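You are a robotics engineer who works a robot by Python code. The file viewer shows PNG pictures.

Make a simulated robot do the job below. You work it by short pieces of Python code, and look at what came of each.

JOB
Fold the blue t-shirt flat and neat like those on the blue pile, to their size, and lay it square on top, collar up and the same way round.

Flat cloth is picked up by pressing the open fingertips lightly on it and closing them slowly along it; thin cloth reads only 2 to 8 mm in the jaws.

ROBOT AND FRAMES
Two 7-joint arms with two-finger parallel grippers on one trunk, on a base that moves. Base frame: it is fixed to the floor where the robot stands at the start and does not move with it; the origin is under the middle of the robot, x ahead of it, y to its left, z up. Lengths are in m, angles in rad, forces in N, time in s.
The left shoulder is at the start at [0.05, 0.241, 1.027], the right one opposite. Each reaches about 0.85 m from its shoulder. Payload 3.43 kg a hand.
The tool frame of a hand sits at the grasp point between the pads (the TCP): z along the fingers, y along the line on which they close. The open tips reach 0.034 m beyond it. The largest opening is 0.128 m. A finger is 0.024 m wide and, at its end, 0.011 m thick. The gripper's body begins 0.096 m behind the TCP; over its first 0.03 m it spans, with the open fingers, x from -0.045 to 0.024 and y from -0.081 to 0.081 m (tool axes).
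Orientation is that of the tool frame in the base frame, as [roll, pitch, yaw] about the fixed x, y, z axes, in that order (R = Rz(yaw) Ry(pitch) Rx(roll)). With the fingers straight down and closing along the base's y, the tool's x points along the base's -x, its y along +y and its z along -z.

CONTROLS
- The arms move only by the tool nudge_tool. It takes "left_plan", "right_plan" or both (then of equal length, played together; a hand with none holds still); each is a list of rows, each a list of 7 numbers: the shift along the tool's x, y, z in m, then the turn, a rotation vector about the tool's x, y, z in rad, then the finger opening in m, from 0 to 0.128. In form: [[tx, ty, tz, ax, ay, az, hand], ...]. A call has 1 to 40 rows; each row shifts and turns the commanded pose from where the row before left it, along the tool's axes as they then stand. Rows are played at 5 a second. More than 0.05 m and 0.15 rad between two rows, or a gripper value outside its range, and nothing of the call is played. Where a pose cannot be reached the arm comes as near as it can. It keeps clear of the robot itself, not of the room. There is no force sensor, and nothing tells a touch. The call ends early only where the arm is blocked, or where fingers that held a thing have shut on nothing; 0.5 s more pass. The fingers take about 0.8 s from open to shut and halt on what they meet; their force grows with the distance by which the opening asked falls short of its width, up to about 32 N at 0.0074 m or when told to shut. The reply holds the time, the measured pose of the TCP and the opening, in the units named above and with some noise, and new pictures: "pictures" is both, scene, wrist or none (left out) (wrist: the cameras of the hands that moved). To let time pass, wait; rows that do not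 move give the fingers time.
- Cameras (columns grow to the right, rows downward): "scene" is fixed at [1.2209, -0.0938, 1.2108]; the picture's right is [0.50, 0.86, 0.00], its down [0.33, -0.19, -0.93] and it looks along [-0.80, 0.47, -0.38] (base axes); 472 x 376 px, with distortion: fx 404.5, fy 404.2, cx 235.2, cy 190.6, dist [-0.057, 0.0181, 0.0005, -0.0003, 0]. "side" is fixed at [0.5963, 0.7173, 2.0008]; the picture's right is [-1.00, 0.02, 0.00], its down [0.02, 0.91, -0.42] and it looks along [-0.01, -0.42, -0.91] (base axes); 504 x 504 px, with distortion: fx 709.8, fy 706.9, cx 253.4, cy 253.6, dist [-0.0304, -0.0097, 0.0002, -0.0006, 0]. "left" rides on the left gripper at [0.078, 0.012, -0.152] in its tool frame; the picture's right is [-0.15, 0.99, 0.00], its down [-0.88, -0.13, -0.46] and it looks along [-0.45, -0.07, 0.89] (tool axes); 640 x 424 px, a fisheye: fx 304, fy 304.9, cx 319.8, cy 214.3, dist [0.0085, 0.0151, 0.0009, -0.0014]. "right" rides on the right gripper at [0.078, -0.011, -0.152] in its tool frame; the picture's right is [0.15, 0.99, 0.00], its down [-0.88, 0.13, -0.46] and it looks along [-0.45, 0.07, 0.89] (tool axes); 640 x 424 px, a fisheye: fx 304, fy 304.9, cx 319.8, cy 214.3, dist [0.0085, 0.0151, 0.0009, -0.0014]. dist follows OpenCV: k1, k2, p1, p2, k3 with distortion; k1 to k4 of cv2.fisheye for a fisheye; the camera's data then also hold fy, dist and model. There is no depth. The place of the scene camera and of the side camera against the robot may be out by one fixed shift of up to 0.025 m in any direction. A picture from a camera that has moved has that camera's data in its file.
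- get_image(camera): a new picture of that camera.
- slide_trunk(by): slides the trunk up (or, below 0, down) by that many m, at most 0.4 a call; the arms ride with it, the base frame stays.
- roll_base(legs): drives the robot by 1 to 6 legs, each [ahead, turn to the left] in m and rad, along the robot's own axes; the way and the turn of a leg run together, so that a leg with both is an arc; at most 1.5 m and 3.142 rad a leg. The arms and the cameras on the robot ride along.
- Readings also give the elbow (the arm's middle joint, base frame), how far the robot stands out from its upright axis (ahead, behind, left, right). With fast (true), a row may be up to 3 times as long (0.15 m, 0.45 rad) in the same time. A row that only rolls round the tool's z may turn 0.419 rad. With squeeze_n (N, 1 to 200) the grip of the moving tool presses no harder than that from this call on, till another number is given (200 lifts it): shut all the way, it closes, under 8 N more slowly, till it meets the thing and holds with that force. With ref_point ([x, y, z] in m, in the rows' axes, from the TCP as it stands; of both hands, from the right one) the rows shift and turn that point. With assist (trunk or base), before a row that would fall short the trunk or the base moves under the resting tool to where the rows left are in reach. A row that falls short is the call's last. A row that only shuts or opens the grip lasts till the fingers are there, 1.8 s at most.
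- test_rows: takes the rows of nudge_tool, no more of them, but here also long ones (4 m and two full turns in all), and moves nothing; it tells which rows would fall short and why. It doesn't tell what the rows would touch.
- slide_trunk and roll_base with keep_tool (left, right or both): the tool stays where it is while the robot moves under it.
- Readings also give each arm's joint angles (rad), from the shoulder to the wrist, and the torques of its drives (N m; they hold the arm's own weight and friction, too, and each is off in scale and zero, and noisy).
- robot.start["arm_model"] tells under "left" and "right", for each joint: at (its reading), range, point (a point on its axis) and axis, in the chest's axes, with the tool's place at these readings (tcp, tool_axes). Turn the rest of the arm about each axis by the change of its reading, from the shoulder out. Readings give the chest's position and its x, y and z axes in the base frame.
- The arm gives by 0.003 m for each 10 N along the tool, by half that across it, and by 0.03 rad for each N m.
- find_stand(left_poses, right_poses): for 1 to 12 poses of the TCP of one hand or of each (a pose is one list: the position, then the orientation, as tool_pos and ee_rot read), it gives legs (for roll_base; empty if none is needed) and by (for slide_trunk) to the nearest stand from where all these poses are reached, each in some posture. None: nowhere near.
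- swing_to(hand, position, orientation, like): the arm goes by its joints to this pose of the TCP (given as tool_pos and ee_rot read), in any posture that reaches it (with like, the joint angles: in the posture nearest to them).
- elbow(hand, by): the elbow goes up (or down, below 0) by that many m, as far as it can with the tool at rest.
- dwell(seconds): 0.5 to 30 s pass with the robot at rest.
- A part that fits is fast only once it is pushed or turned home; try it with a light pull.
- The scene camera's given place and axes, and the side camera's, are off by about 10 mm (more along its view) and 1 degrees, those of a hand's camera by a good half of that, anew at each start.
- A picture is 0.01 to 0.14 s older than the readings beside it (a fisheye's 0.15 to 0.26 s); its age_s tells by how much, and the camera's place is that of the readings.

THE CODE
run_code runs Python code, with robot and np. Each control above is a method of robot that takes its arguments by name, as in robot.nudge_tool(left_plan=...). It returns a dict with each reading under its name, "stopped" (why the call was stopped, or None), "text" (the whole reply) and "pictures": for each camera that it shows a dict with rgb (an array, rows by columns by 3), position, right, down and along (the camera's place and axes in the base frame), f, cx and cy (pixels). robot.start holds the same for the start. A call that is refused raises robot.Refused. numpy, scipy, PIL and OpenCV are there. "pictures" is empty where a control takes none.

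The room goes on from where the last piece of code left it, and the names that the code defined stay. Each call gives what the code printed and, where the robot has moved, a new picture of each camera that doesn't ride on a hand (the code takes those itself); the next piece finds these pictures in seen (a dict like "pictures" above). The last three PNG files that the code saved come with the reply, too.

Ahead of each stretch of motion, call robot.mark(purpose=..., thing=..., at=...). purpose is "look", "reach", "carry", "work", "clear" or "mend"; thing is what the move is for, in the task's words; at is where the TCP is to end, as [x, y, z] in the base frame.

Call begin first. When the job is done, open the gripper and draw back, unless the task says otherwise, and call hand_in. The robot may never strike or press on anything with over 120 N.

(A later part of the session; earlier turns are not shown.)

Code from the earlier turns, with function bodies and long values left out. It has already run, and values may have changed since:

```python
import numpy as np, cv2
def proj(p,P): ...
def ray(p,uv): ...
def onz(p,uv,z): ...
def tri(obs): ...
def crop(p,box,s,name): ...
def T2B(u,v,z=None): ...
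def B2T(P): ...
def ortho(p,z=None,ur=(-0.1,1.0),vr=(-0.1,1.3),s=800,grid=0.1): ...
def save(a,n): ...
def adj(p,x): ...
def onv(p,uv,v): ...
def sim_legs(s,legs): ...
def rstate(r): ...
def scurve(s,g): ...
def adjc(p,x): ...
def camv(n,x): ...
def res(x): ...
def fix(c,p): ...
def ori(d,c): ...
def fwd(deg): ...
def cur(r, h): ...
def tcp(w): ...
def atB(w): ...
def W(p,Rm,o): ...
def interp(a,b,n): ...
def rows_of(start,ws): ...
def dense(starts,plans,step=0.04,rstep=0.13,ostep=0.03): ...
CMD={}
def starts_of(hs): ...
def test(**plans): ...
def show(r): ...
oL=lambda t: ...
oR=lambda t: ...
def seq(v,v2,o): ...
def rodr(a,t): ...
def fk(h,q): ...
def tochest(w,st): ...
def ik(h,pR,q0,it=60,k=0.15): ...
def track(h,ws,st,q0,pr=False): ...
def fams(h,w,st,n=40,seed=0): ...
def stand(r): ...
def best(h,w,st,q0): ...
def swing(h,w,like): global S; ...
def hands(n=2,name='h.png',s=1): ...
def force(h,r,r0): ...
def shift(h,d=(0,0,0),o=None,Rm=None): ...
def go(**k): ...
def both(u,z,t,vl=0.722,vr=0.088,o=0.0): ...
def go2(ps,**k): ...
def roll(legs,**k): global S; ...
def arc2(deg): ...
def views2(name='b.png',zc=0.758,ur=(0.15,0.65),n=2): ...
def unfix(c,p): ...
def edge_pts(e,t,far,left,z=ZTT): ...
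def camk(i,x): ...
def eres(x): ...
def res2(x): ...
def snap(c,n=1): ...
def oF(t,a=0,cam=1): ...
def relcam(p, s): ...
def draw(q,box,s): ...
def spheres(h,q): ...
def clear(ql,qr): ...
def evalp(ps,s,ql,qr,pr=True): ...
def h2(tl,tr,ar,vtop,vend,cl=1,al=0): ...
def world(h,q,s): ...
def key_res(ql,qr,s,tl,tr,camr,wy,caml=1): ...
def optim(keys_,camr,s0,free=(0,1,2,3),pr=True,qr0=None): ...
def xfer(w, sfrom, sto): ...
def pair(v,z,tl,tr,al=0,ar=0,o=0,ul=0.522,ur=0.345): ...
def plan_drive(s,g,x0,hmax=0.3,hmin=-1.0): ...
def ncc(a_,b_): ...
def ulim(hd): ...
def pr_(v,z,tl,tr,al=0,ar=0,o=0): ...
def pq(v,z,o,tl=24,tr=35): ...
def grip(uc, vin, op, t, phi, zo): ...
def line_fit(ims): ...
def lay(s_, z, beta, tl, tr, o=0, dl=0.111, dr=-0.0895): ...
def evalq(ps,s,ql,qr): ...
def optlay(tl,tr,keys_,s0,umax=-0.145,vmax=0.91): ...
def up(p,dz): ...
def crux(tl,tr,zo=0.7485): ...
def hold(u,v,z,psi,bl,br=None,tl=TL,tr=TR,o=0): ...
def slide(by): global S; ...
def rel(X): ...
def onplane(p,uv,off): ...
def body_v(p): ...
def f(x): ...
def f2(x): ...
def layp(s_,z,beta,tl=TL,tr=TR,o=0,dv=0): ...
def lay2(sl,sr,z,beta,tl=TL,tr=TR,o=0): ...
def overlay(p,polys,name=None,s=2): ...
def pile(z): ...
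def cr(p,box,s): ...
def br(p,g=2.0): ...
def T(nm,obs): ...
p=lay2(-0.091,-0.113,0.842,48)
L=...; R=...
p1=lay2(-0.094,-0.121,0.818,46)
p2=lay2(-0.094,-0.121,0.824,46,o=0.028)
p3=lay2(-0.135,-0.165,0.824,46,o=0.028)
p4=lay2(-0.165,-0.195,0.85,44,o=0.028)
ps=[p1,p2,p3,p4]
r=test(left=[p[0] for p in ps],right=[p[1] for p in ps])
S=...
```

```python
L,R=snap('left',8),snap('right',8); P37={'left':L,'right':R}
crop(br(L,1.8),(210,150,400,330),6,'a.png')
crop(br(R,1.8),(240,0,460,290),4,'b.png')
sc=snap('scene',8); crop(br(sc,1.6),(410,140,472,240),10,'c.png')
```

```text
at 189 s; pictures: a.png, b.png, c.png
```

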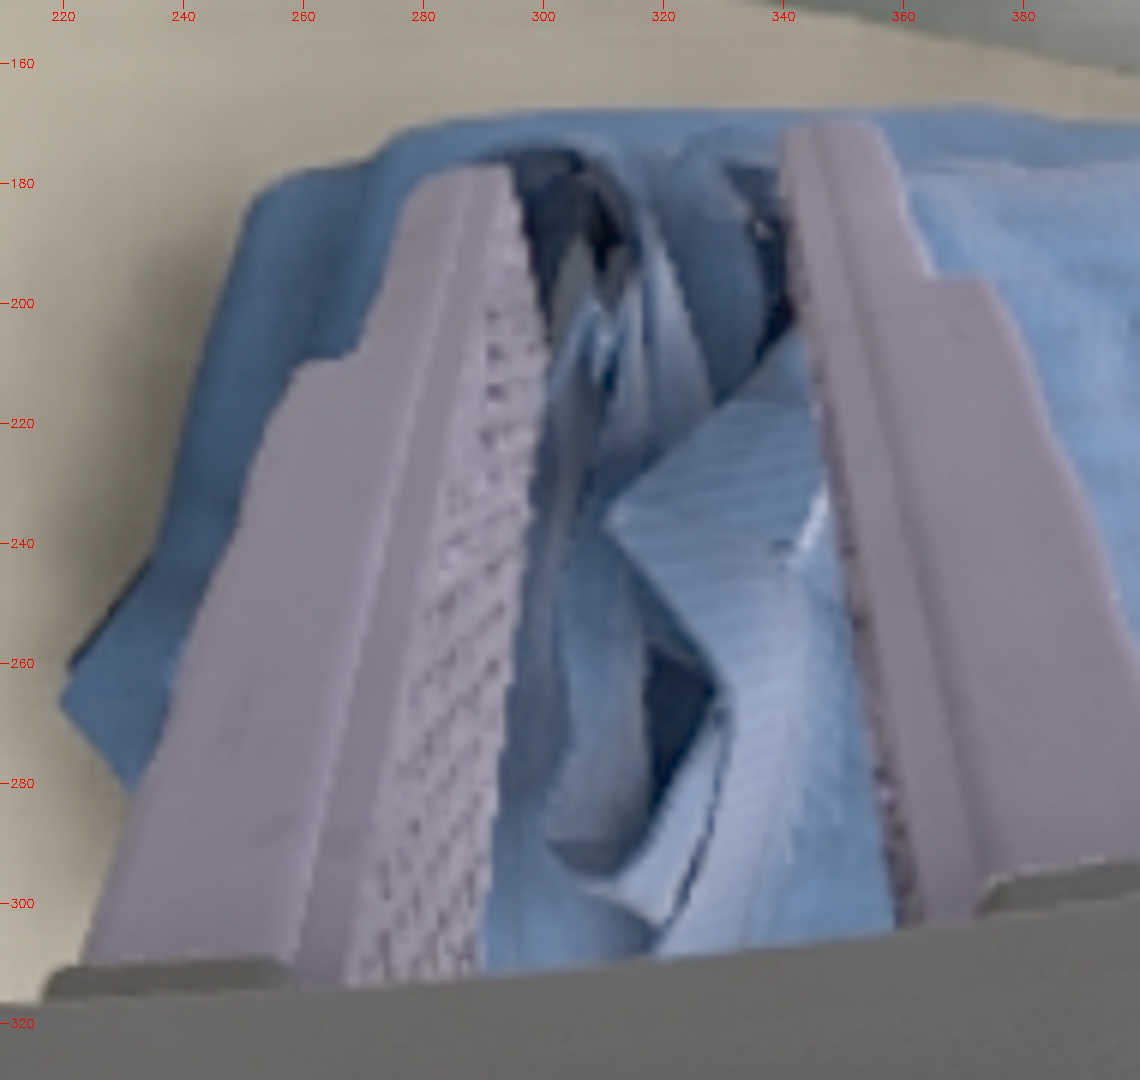

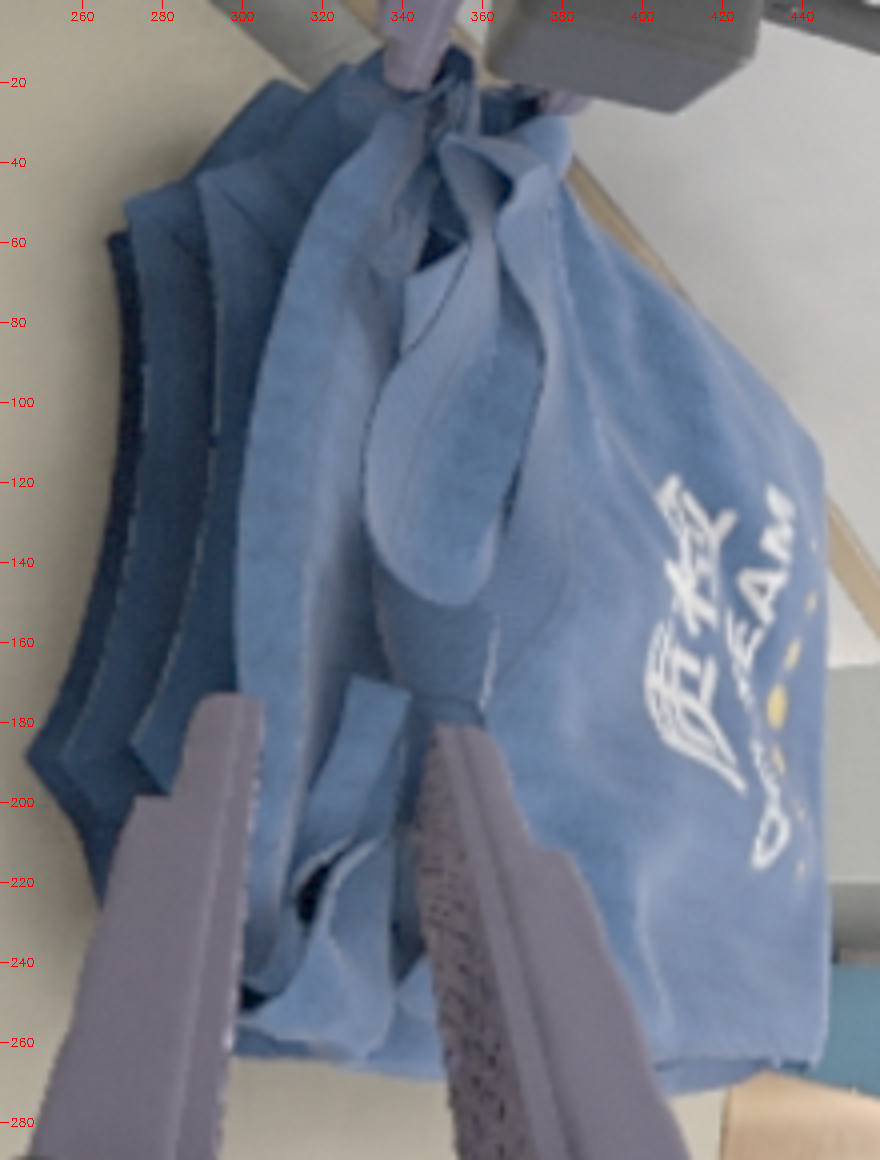

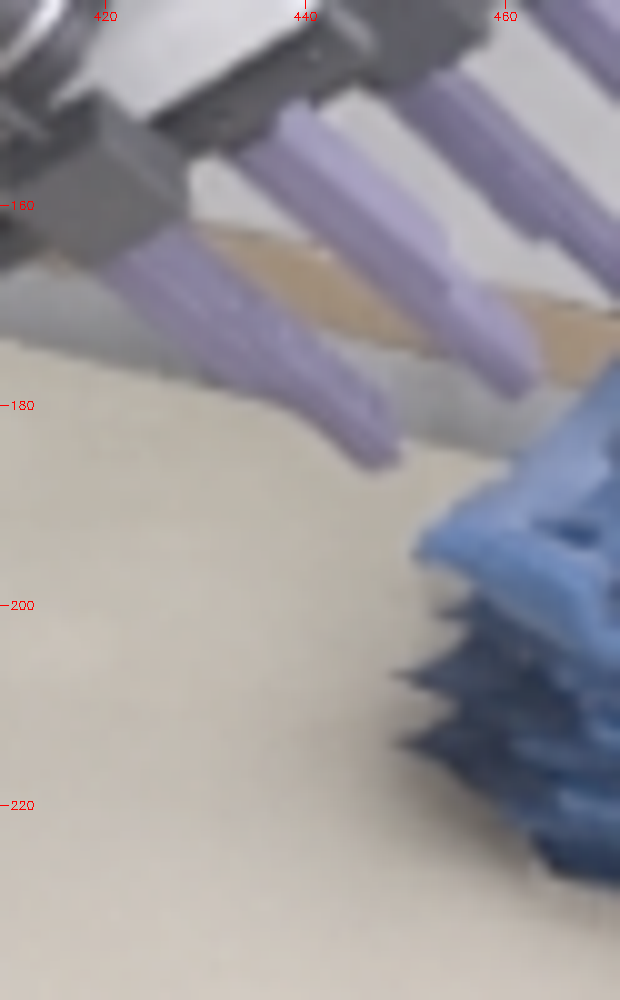

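```python
wl=W((0.46,1.06,0.93),oF(20),0.04); wr=W((0.44,0.85,0.93),oF(20),0.04)
r=test(left=[wl],right=[wr]); print(r['text'][:600])
print(stand(S))
```

```text
every row is in reach
every row is in reach
[-0.13854833  0.89361856  0.01992753  1.0911    ]
at 189 s; pictures: scene, side
```

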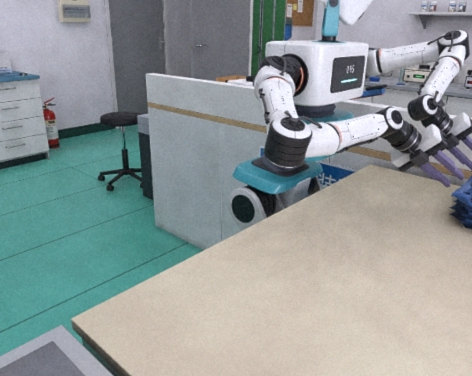

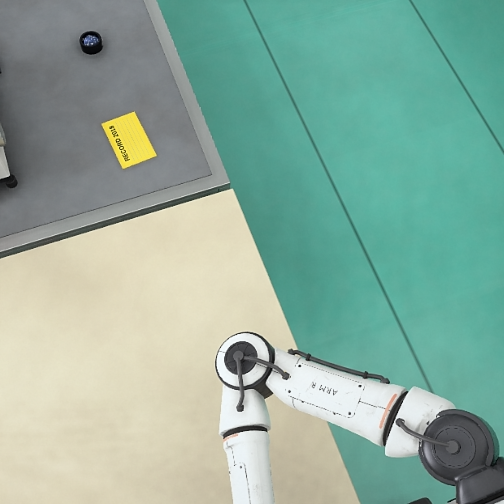

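```python
from scipy.spatial.transform import Rotation as Rot_, Slerp as Sl_
def mid(a,b,f,p=None,o=None):
    Rm=Sl_([0,1],Rot_.from_matrix([a[1],b[1]]))(f).as_matrix()
    return W(a[0]+(b[0]-a[0])*f if p is None else p,Rm,a[2]+(b[2]-a[2])*f if o is None else o)
wl=W((0.46,1.06,0.93),oF(20),0.04); wr=W((0.44,0.85,0.93),oF(20),0.04)
ml=mid(CMD['left'],wl,0.4,p=(0.39,1.085,0.905)); mr=mid(CMD['right'],wr,0.4,p=(0.37,0.87,0.90))
ql=np.array(S['left_joint angles']); qr=np.array(S['right_joint angles'])
evalq([(ml,mr),(mid(ml,wl,.5),mid(mr,wr,.5)),(wl,wr)],stand(S),ql,qr)
r=test(left=[ml,wl],right=[mr,wr])
if 'every row' in r['text']:
    robot.mark(purpose='reach',thing='blue t-shirt',at=atB(wl))
    S=go(left=[ml,wl],right=[mr,wr],step=0.025)
    P38=hands(6)
    L,R=P38['left'],P38['right']
    save(np.hstack([ortho(br(L,1.5),z=0.82,ur=(0.3,0.8),vr=(0.8,1.2),s=1600,grid=0.05),ortho(br(R,1.5),z=0.82,ur=(0.3,0.8),vr=(0.8,1.2),s=1600,grid=0.05)]),'b.png')
```

```text
L [0.39 1.08 0.9 ] e0.000 m0.41 q4 2.10 q7 -0.53 | R e0.000 m0.31 q4 2.20 q7 0.46 | clear 0.058
        left elbow [0.15 1.29 1.19] [ 2.   0.6 -2.   2.1  1.1 -1.5 -0.5] [ 1.3  0.6 -1.3  2.2 -2.3  1.4  0.5]
   L [0.43 1.07 0.92] e0.000 m0.62 q4 1.89 q7 -1.37 | R e0.000 m0.51 q4 1.90 q7 0.91 | clear 0.070
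        left elbow [0.15 1.31 1.18] [ 1.9  0.7 -1.8  1.9  1.3 -1.3 -1.4] [ 1.6  0.5 -1.4  1.9 -2.1  1.5  0.9]
   L [0.46 1.06 0.93] e0.000 m0.62 q4 1.49 q7 -2.21 | R e0.000 m0.47 q4 1.45 q7 1.16 | clear 0.032
        left elbow [0.17 1.28 1.17] [ 1.9  0.5 -1.7  1.5  1.6 -1.4 -2.2] [ 1.8  0.3 -1.5  1.5 -1.7  1.5  1.2]
every row is in reach
t 192.5 stopped None base [-0.139  0.894  0.02 ] chest z 1.089
left tip [0.4603 1.0598 0.9302] err mm [ 0.3 -0.2  0.2] dir [ 0.346 -0.003 -0.938] open 0.0403 elbow [0.16 1.27 1.21] 
   q [2.065, 0.504, -2.004, 1.497, 1.735, -1.213, -2.222] tq [18.32, -0.51, 3.68, -3.45, -0.39, 0.49, -0.03]
right tip [0.4394 0.8497 0.9309] err mm [-0.6 -0.3  0.9] dir [ 0.34 -0.   -0.94] open 0.0408 elbow [0.22 0.6  1.08] 
   q [1.534, 0.264, -1.21, 1.452, -1.981, 1.772, 1.098] tq [13.86, -0.15, 5.66, 0.64, -0.57, -0.1, -0.07]
at 192 s; pictures: scene, side, h.png, b.png
```

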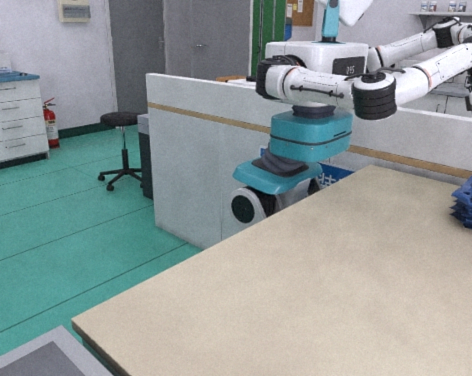

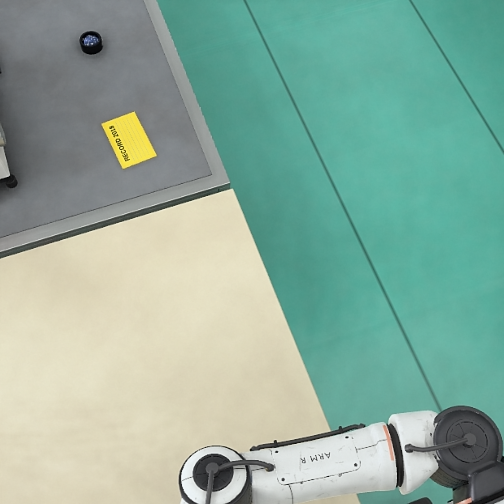

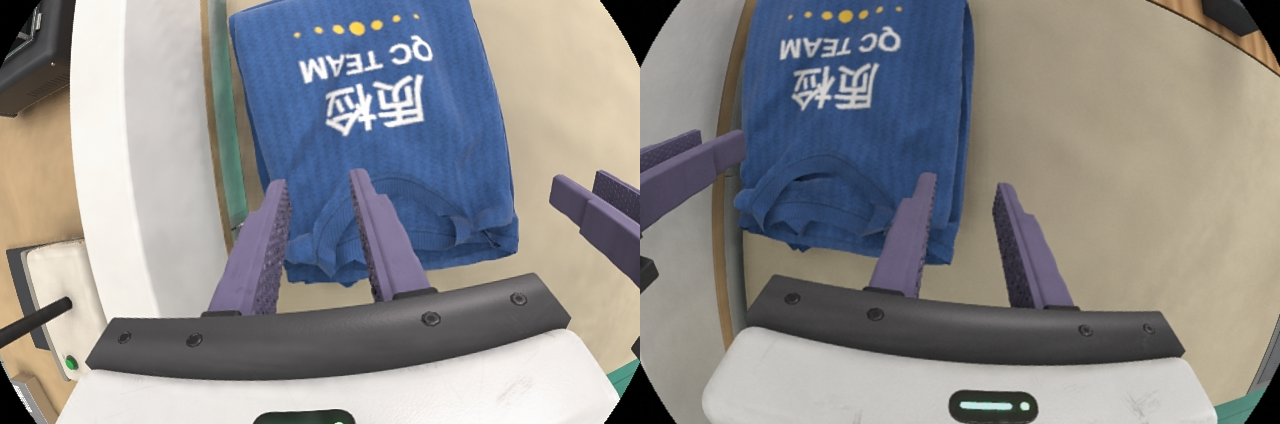

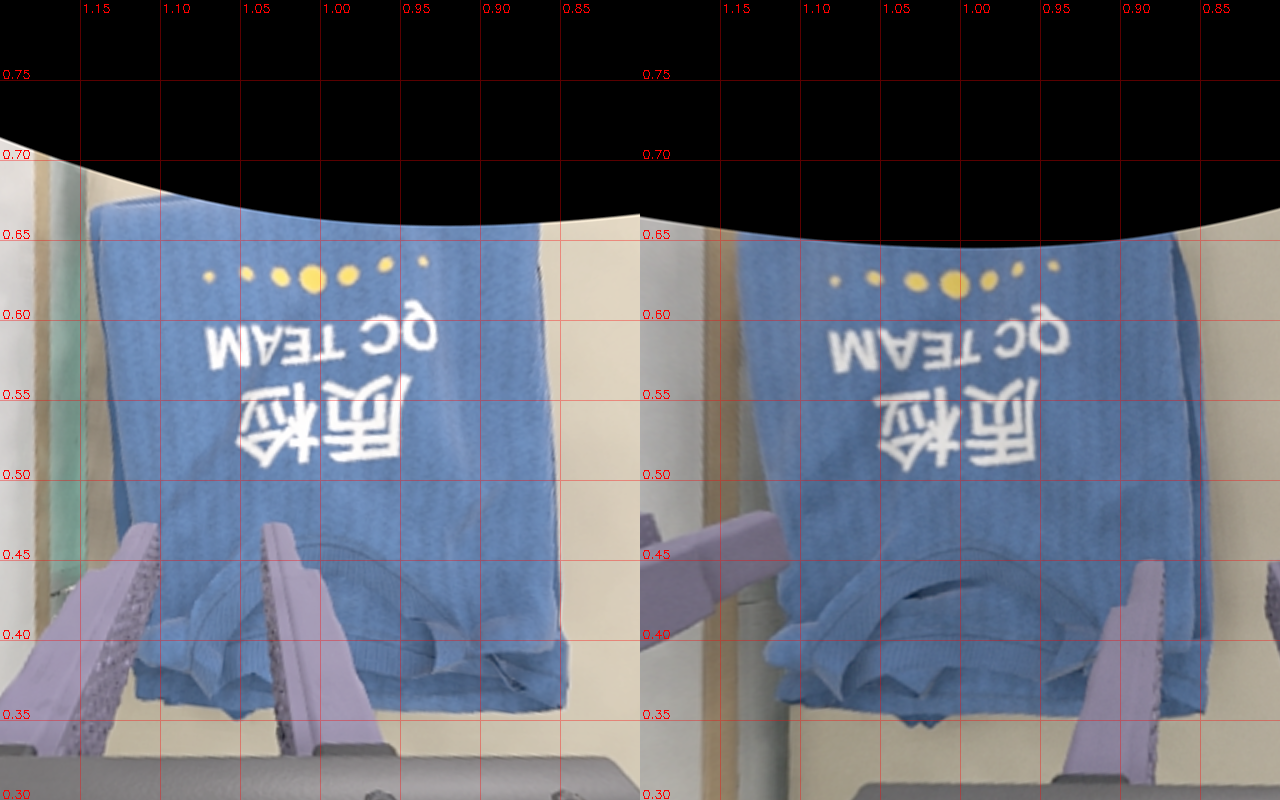

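```python
crop(br(L,1.5),(220,0,540,300),4,'a.png'); crop(br(R,1.7),(80,0,350,280),4,'b.png')
print(np.round(B2T(L['position']),3),np.round(B2T(R['position']),3))
T('tipR top now',[(P37['right'],(272.5,185))]+[(P37['right'],(272.5,185))]) if False else None
for nm,uv,z in [('tipR top',(272.5,185),0.7864),('tipR 2',(255,187),0.7651),('tipR 3',(246,188),0.752),('tipL top',(288.5,44),0.7865),('tipL 2',(271,50),0.7688)]:
    print(nm,np.round(B2T(onz(P37['right'],uv,z)),4))
print(np.round(B2T(onz(P37['left'],(219.5,266),0.7688)),4))
```

```text
[0.469 1.052 1.129] [0.451 0.865 1.14 ]
tipR top [0.3542 0.9025 0.7864]
tipR 2 [0.3513 0.9018 0.7651]
tipR 3 [0.3504 0.9018 0.752 ]
tipL top [0.3371 1.0477 0.7865]
tipL 2 [0.33   1.0434 0.7688]
[0.3278 1.0473 0.7688]
at 192 s; pictures: a.png, b.png
```

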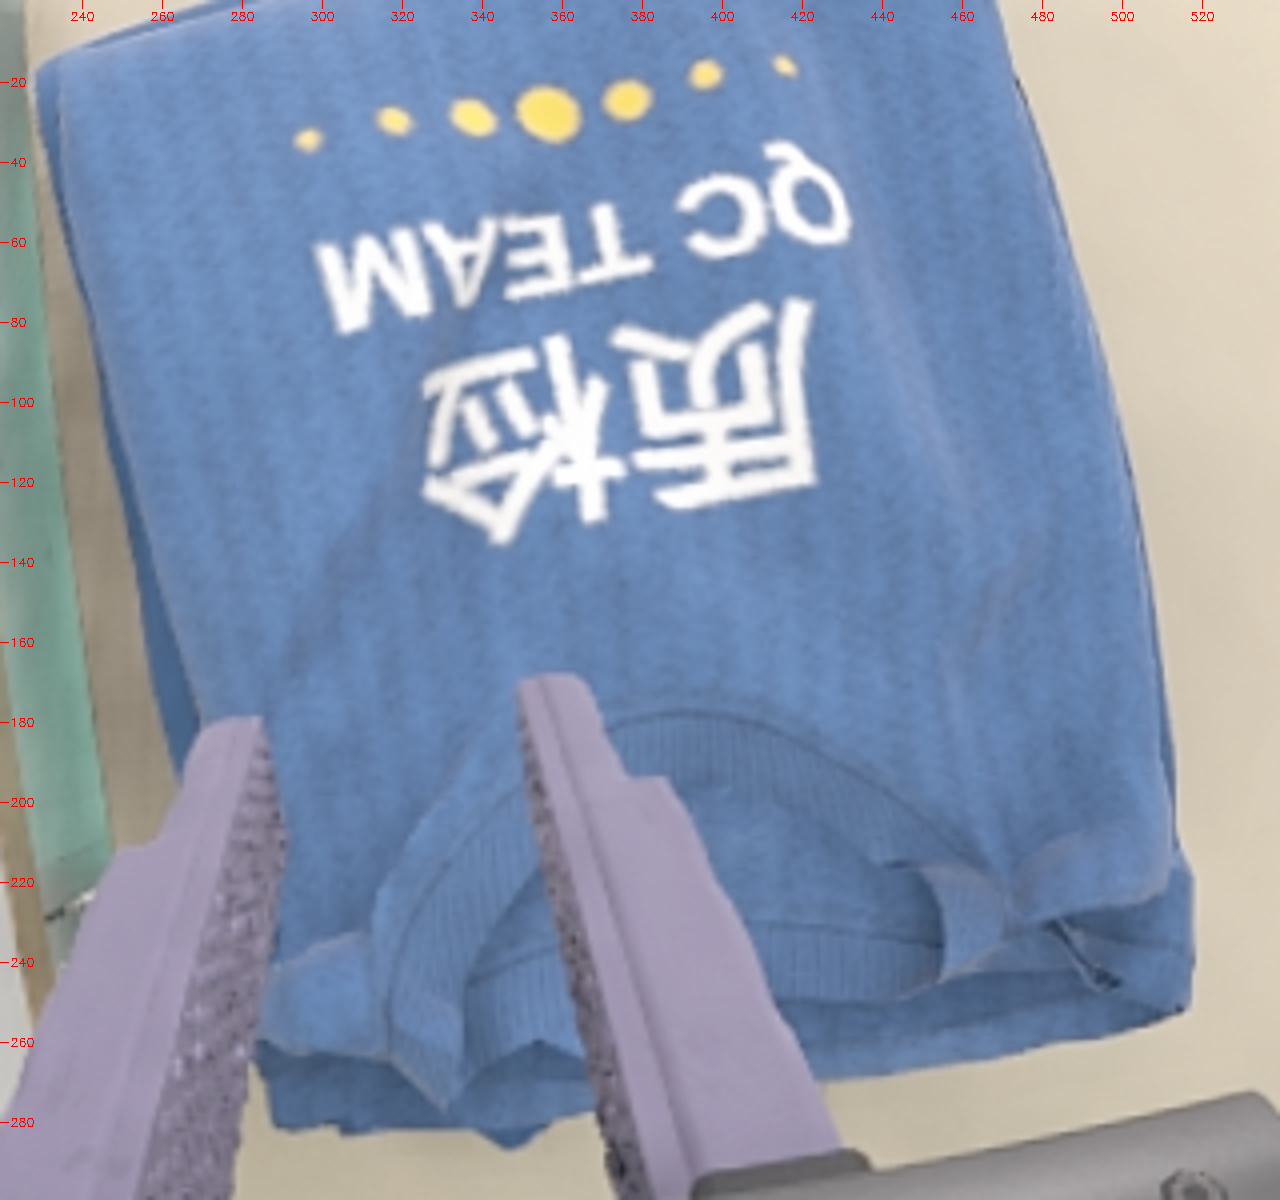

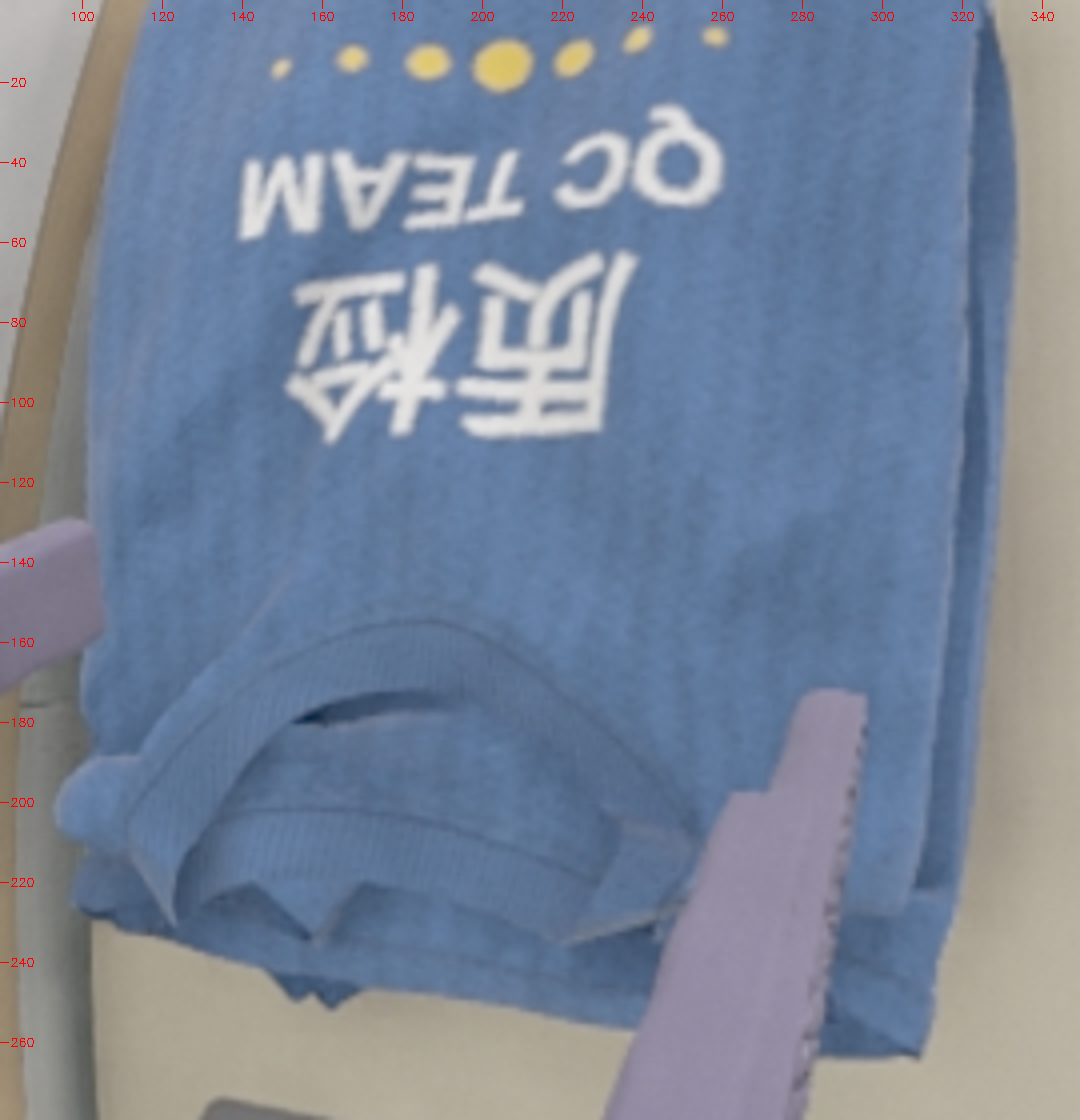

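```python
from scipy import ndimage as ndi
def sweep(ps,ur=(0.32,0.70),vr=(0.82,1.16),s=1000,zs=np.arange(0.745,0.875,0.002),sig=7):
    C=[]
    for z in zs:
        I=[]
        for p in ps:
            a=ortho(p,z=z,ur=ur,vr=vr,s=s,grid=0).astype(np.float32); g=np.log(a.mean(2)+8); val=(a.sum(2)>3)&(a[...,2]>a[...,0]*1.25)|(a.min(2)>150)
            g=ndi.gaussian_filter(g,0.8)-ndi.gaussian_filter(g,4)
            g=g/np.sqrt(ndi.gaussian_filter(g*g,4)+1e-5); I.append(g)
        cs=[]
        for i in range(len(I)):
            for j in range(i):
                cs.append(ndi.gaussian_filter(I[i]*I[j],sig)/np.sqrt(ndi.gaussian_filter(I[i]**2,sig)*ndi.gaussian_filter(I[j]**2,sig)+1e-6))
        C.append(np.mean(cs,0))
    C=np.array(C); C=ndi.gaussian_filter1d(C,0.7,axis=0); k=C.argmax(0)
    return zs[k],C.max(0)
def hshow(Z,Q,name,ur=(0.32,0.70),vr=(0.82,1.16),s=1000,lo=0.79,hi=0.86,th=0.25,k=3):
    a=cv2.applyColorMap(np.clip((Z-lo)/(hi-lo)*255,0,255).astype(np.uint8),cv2.COLORMAP_JET)[...,::-1].copy(); a[Q<th]=90
    a=cv2.resize(a,None,fx=k,fy=k,interpolation=cv2.INTER_NEAREST)
    for u in np.arange(np.ceil(ur[0]/.025)*.025,ur[1],.025):
        for v in np.arange(np.ceil(vr[0]/.025)*.025,vr[1],.025):
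            i=int((ur[1]-u)*s); j=int((vr[1]-v)*s)
            if 0<=i<Z.shape[0] and 0<=j<Z.shape[1] and Q[i,j]>=th: cv2.putText(a,'%d'%round(Z[i,j]*1000),(j*k-14,i*k+4),0,.45,(0,0,0),1)
        cv2.putText(a,'%.3f'%u,(0,int((ur[1]-u)*s*k)+4),0,.4,(255,255,255),1)
    for v in np.arange(np.ceil(vr[0]/.05)*.05,vr[1],.05): cv2.putText(a,'%.2f'%v,(int((vr[1]-v)*s*k)-14,12),0,.4,(255,255,255),1)
    save(a,name)
L,R=snap('left',16),snap('right',16); P38={'left':L,'right':R}
Z,Q=sweep([L,R]); hshow(Z,Q,'a.png')
for nm,a,b in [('dot',(356.5,28),(205,16)),('d1',(296.5,34.5),(149.5,16.5)),('d2',(318,29.5),(167.5,14)),('d3',(338,29),(186.3,15)),('d5',(376.3,24.5),(223,14)),('d6',(396,18),(238.7,9.5)),('d7',(415.5,16),(258,8.7)),
  ('collarL tip',(331,277),(123.5,231)),('collarR tip',(455.5,244),(221,235)),('collarR curl',(452,216),(233,204)),('hem R',(516,251),(309,264)),('hem L',(288,281),(98,226)),('notch',(354.5,260),(142,220.5)),('shoulderR',(511,222),(306,228)),('lump L',(311,233),(114,189))]:
    T(nm,[(L,a),(R,b)])
```

```text
dot [0.6251 1.0048 0.818 ] [array([0.1, 1.4]), array([ 0.1, -1.3])]
d1 [0.6179 1.0689 0.8355] [array([0.2, 1.3]), array([ 0. , -1.1])]
d2 [0.621  1.0465 0.8333] [array([0.1, 1.4]), array([ 0.1, -1.2])]
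d3 [0.6226 1.0255 0.8256] [array([0.1, 1.2]), array([ 0.1, -1.1])]
d5 [0.6272 0.9826 0.8189] [array([0.1, 1.2]), array([ 0.1, -1.1])]
d6 [0.6286 0.962  0.8287] [array([0.1, 1.5]), array([ 0.1, -1.4])]
d7 [0.63   0.94   0.8297] [array([0. , 1.3]), array([ 0.2, -1.2])]
collarL tip [0.3655 1.0682 0.8281] [array([0. , 0.9]), array([ 0.2, -0.8])]
collarR tip [0.385  0.9399 0.8486] [array([0.3, 3.5]), array([ 0.7, -3.4])]
collarR curl [0.4124 0.9347 0.8298] [array([0.1, 1.1]), array([ 0.2, -1. ])]
hem R [0.3566 0.8479 0.8198] [array([0.2, 1.8]), array([ 0.4, -2. ])]
hem L [0.3629 1.1159 0.8174] [array([-0. ,  0.6]), array([ 0.1, -0.5])]
notch [0.3811 1.0419 0.8291] [array([0. , 0.7]), array([ 0.2, -0.6])]
shoulderR [0.3945 0.856  0.8215] [array([0. , 0.4]), array([ 0.1, -0.5])]
lump L [0.4139 1.0821 0.8306] [array([0.1, 1.7]), array([ 0.3, -1.4])]
at 192 s; pictures: a.png
```

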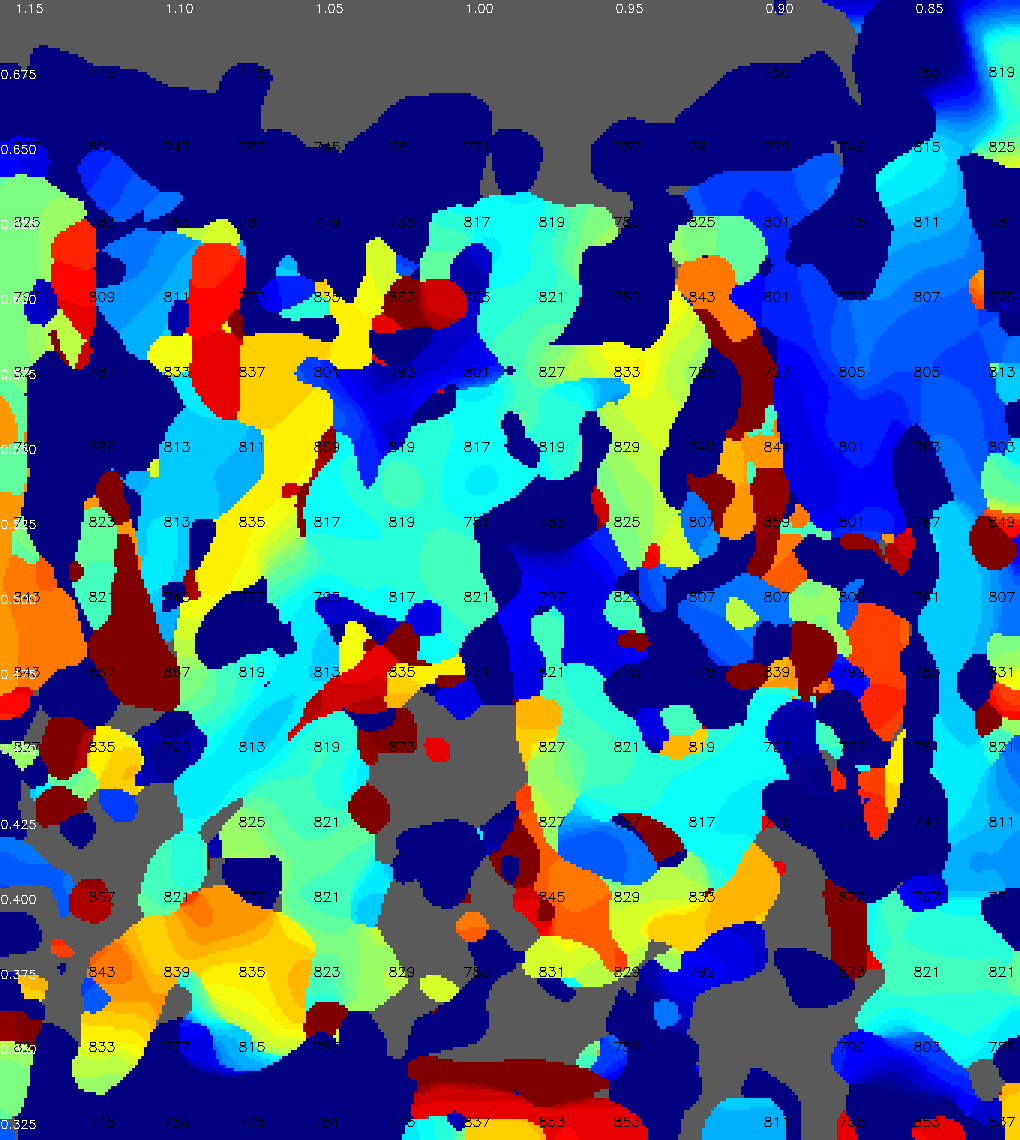

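```python
def adj(p,dy): q=dict(p); q['cy']=p['cy']+dy; return q
Z,Q=sweep([adj(L,-1.2),adj(R,1.1)],zs=np.arange(0.79,0.866,0.002),sig=6); hshow(Z,Q,'a.png',th=0.35)
```

```text
at 192 s; pictures: a.png
```

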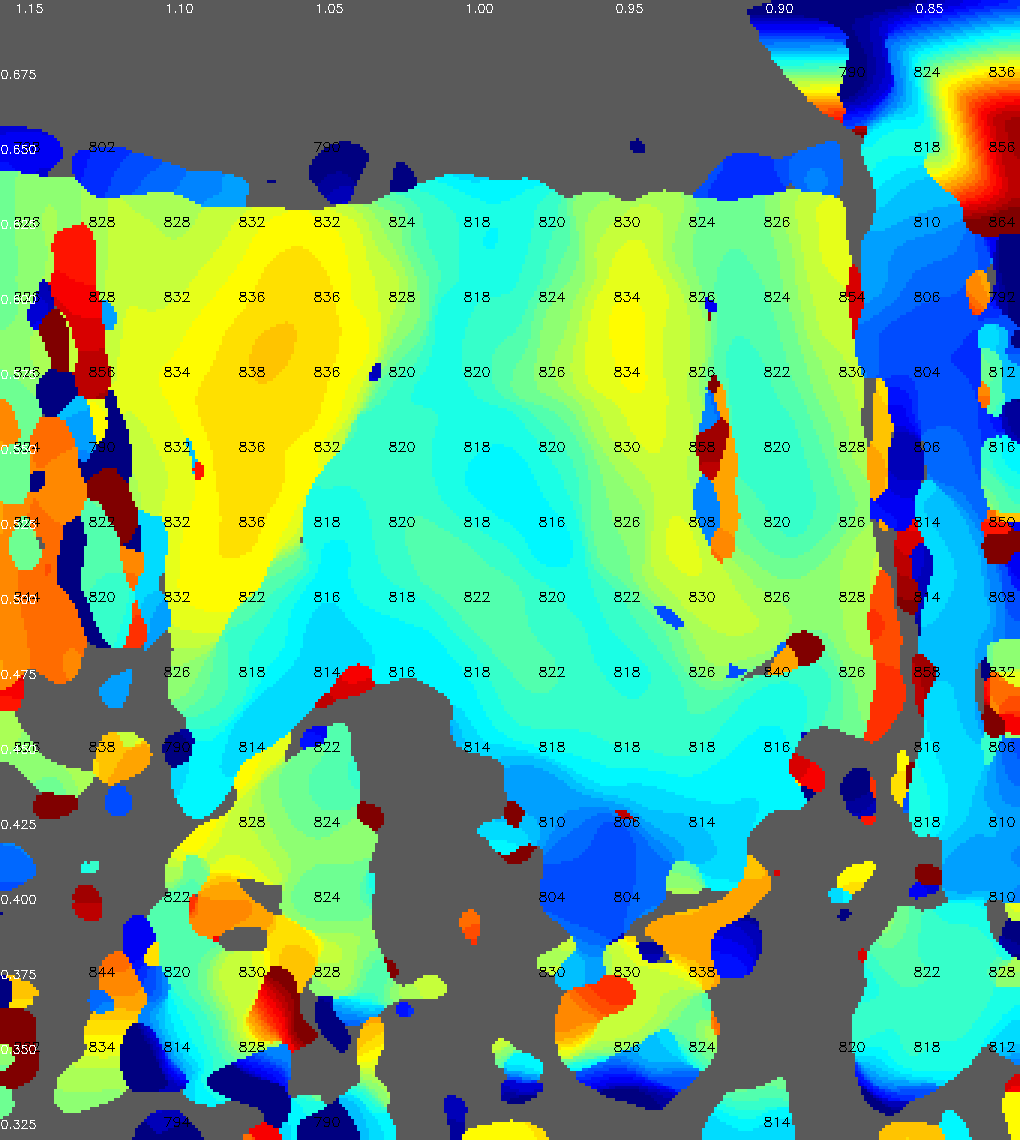

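```python
Ro=oF(30)
a0=W((0.478,1.072,0.86),Ro,0.03); a1=W((0.474,1.072,0.824),Ro,0.03); a2=W((0.42,1.077,0.824),Ro,0.03); a3=W((0.33,1.087,0.822),Ro,0.03)
r=test(left=[a0,a1,a2,a3])
evalq([(w,CMD['right']) for w in (a0,a1,a2,a3)],stand(S),np.array(S['left_joint angles']),np.array(S['right_joint angles']))
# wall check: its lower edge / top edge in the left picture
for uv in [(152,200),(140,100)]: print('wall top edge',np.round(B2T(onz(L,uv,0.954)),3))
if 'every row' in r['text']:
    robot.mark(purpose='work',thing='blue t-shirt',at=atB(a3))
    S=go(left=[a0,a1],step=0.02); Sa=S
    e=cur(S,'left')[0][2]-a1[0][2]
    if e<0.0012:
        S=go(left=[a2],step=0.015); print(force('left',S,Sa))
    P39=hands(4)
```

```text
every row is in reach
   L [0.48 1.07 0.86] e0.000 m0.67 q4 1.66 q7 -2.01 | R e0.000 m0.43 q4 1.45 q7 1.15 | clear 0.058
        left elbow [0.16 1.31 1.15] [ 1.8  0.6 -1.9  1.7  1.3 -1.1 -2. ] [ 1.7  0.3 -1.5  1.4 -1.8  1.6  1.1]
   L [0.47 1.07 0.82] e0.000 m0.77 q4 1.67 q7 -1.99 | R e0.000 m0.51 q4 1.45 q7 1.16 | clear 0.080
        left elbow [0.16 1.31 1.11] [ 1.7  0.6 -1.8  1.7  1.1 -1.1 -2. ] [ 1.8  0.3 -1.6  1.4 -1.7  1.5  1.2]
   L [0.42 1.08 0.82] e0.000 m0.60 q4 1.91 q7 -1.89 | R e0.000 m0.56 q4 1.45 q7 1.17 | clear 0.094
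        left elbow [0.14 1.34 1.1 ] [ 1.6  0.8 -1.7  1.9  1.1 -1.2 -1.9] [ 1.9  0.3 -1.7  1.4 -1.6  1.5  1.2]
   L [0.33 1.09 0.82] e0.000 m0.25 q4 2.27 q7 -1.72 | R e0.000 m0.58 q4 1.45 q7 1.17 | clear 0.131
        left elbow [0.11 1.37 1.09] [ 1.6  0.9 -1.7  2.3  1.  -1.4 -1.7] [ 1.9  0.3 -1.7  1.4 -1.6  1.4  1.2]
wall top edge [0.472 1.172 0.954]
wall top edge [0.541 1.173 0.954]
t 194.3 stopped None base [-0.139  0.894  0.02 ] chest z 1.0904
left tip [0.4753 1.072  0.8255] err mm [1.3 0.  1.5] dir [ 0.503  0.    -0.864] open 0.0293 elbow [0.16 1.29 1.18] 
   q [1.925, 0.552, -2.164, 1.681, 1.302, -0.911, -1.894] tq [15.59, -1.51, 3.44, -2.53, -0.18, 0.22, -0.02]
right tip [0.4392 0.8497 0.9307] err mm [-0.8 -0.3  0.7] dir [ 0.34 -0.   -0.94] open 0.0408 elbow [0.22 0.59 1.08] 
   q [1.531, 0.265, -1.21, 1.454, -1.983, 1.768, 1.098] tq [14.25, -0.81, 5.56, 0.37, -0.5, -0.12, -0.09]
at 194 s; pictures: scene, side, h.png
```

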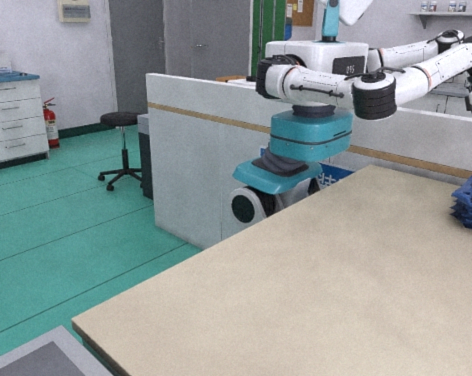

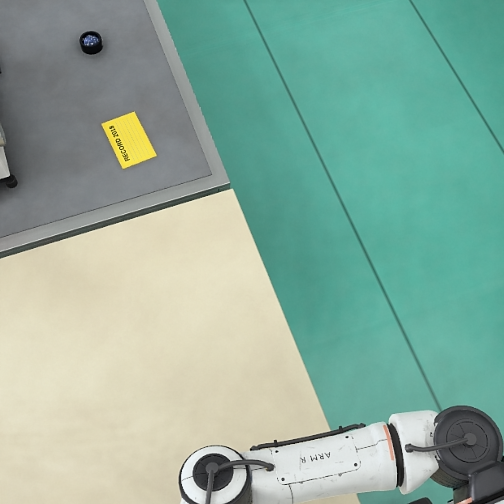

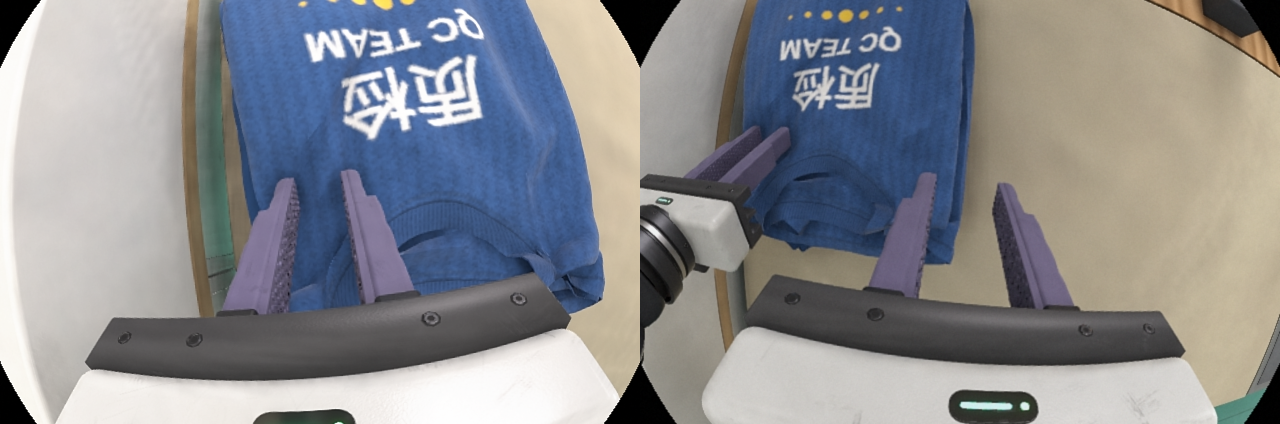

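```python
L2=P39['left']
save(np.hstack([cr(L,(40,120,260,280),3),cr(L2,(0,120,220,280),3)]),'a.png')
for z in (0.93,0.945,0.954,0.965,0.98):
    print(z,np.round(B2T(onz(L,(127,200),z)),3),np.round(B2T(onz(L2,(13,200),z)),3))
print(np.round(B2T(L2['position']),3))
print(L['rgb'][200,60:240:4,0]); print(L2['rgb'][200,0:220:4,0])
```

```text
0.93 [0.476 1.213 0.93 ] [0.482 1.227 0.93 ]
0.945 [0.475 1.201 0.945] [0.477 1.201 0.945]
0.954 [0.475 1.193 0.954] [0.474 1.185 0.954]
0.965 [0.475 1.184 0.965] [0.47  1.166 0.965]
0.98 [0.474 1.172 0.98 ] [0.465 1.139 0.98 ]
[0.449 1.064 1.023]
[193 195 194 193 190 249 248 248 248 247 247 247 248 247 247 247 246 246
 240 207 205 205 205 204 203 202 201 202 202 200 201 201 198 195 194 192
 186 180 171 176 121 109 105  93  83]
[250 251 250 228 209 207 208 208 208 208 207 206 207 206 205 206 207 206
 207 208 207 208 207 207 205 206 205 204 203 201 202 200 200 200 200 196
 195 192 190 190 187 185 178 171 168 166 169 114 116 111 104  94  88  79
  73]
at 194 s; pictures: a.png
```

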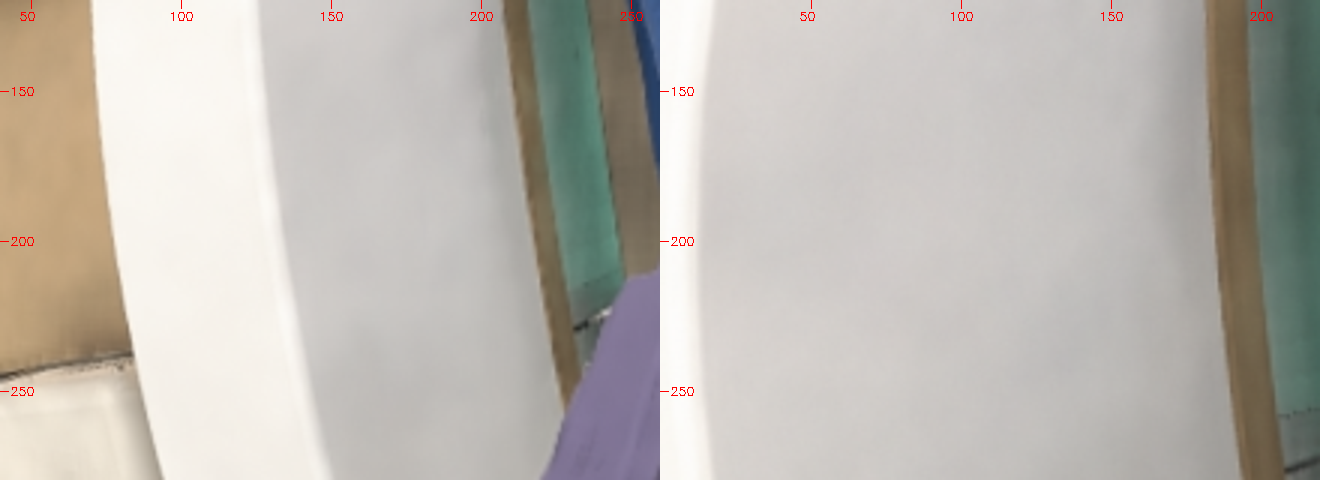

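```python
a2=W((0.425,1.076,0.824),Ro,0.03); a25=W((0.385,1.079,0.824),Ro,0.03); a3=W((0.33,1.083,0.822),Ro,0.03)
S=go(left=[a2],step=0.015); print(force('left',S,Sa))
e=cur(S,'left')[0][2]-a2[0][2]
if e<0.002:
    S=go(left=[a25],step=0.015); print(force('left',S,Sa))
P40=hands(4)
crop(br(P40['right'],1.6),(60,100,330,290),4,'a.png')
```

```text
t 195.5 stopped None base [-0.139  0.894  0.02 ] chest z 1.0912
left tip [0.4269 1.0765 0.8249] err mm [1.9 0.5 0.9] dir [ 0.506 -0.001 -0.862] open 0.0293 elbow [0.15 1.31 1.18] 
   q [1.984, 0.632, -2.204, 1.899, 1.199, -0.944, -1.74] tq [14.02, -1.04, 2.68, -1.35, 0.23, -0.31, -0.09]
right tip [0.4392 0.8497 0.9307] err mm [-0.8 -0.3  0.7] dir [ 0.34 -0.   -0.94] open 0.0408 elbow [0.22 0.59 1.09] 
   q [1.529, 0.265, -1.21, 1.456, -1.983, 1.768, 1.1] tq [14.71, -0.53, 5.5, 0.51, -0.51, -0.08, -0.08]
[ 3.47421591 -1.18533381  0.91663637]
t 196.7 stopped None base [-0.139  0.894  0.02 ] chest z 1.0912
left tip [0.3875 1.0791 0.8248] err mm [2.5 0.1 0.8] dir [ 0.506 -0.001 -0.862] open 0.0293 elbow [0.13 1.33 1.18] 
   q [1.965, 0.719, -2.155, 2.059, 1.117, -1.037, -1.663] tq [12.29, -1.69, 2.8, 0.3, 0.52, -0.28, -0.05]
right tip [0.4394 0.8495 0.9306] err mm [-0.6 -0.5  0.6] dir [ 0.34 -0.   -0.94] open 0.0408 elbow [0.22 0.59 1.09] 
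   q [1.529, 0.265, -1.211, 1.456, -1.983, 1.768, 1.1] tq [14.36, -0.72, 5.51, 0.42, -0.52, -0.11, -0.08]
[6.25964448 0.64309362 2.31406452]
at 197 s; pictures: scene, side, h.png, a.png
```

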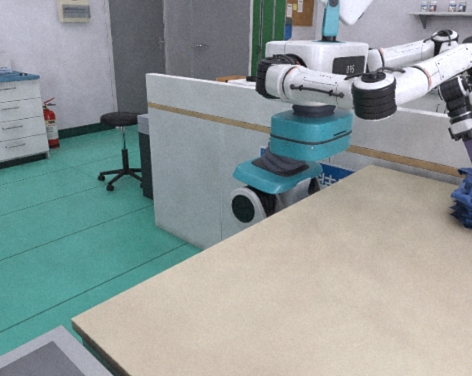

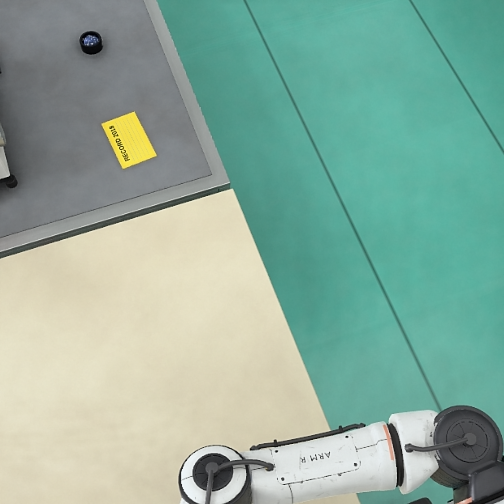

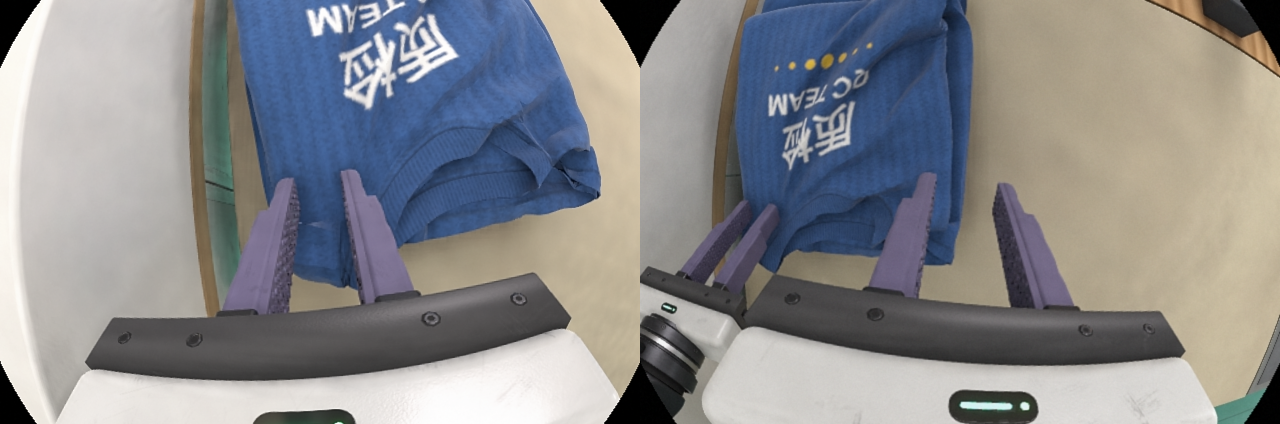

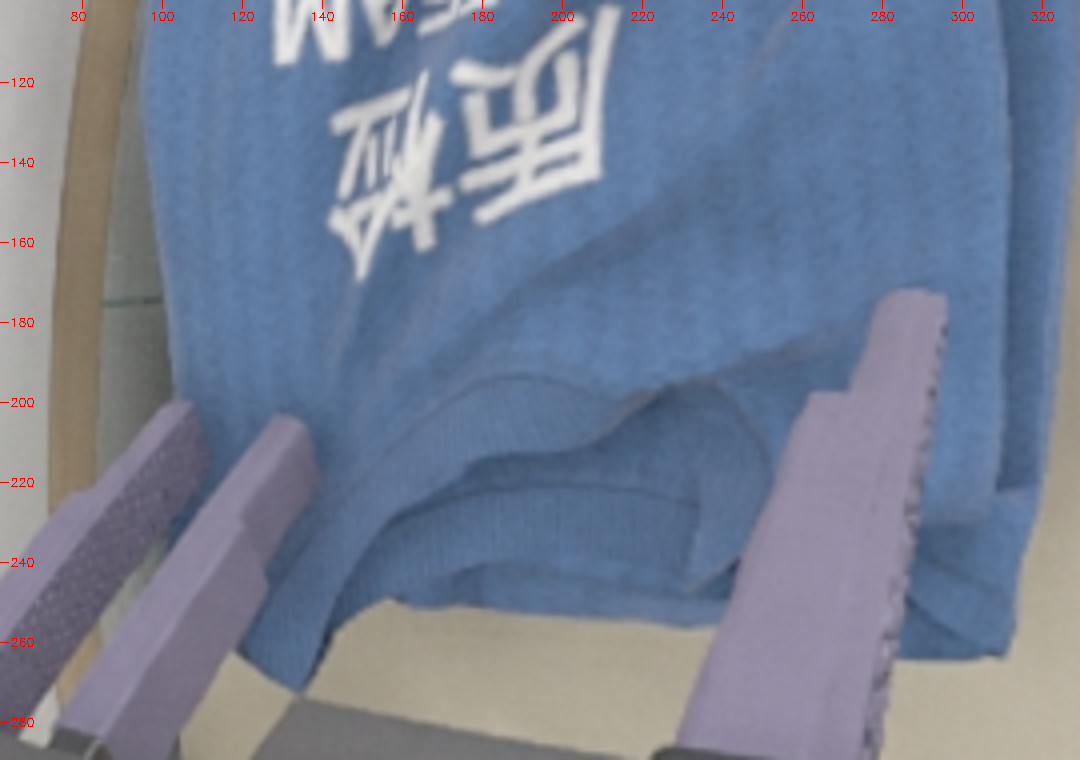

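```python
L,R=snap('left',12),snap('right',12); P40={'left':L,'right':R}
save(np.hstack([ortho(br(L,1.5),z=0.82,ur=(0.25,0.75),vr=(0.8,1.2),s=1600,grid=0.05),ortho(br(R,1.5),z=0.82,ur=(0.25,0.75),vr=(0.8,1.2),s=1600,grid=0.05)]),'a.png')
crop(br(R,1.6),(70,0,350,290),4,'b.png')
crop(br(L,1.4),(220,0,620,310),3,'c.png')
```

```text
at 197 s; pictures: a.png, b.png, c.png
```

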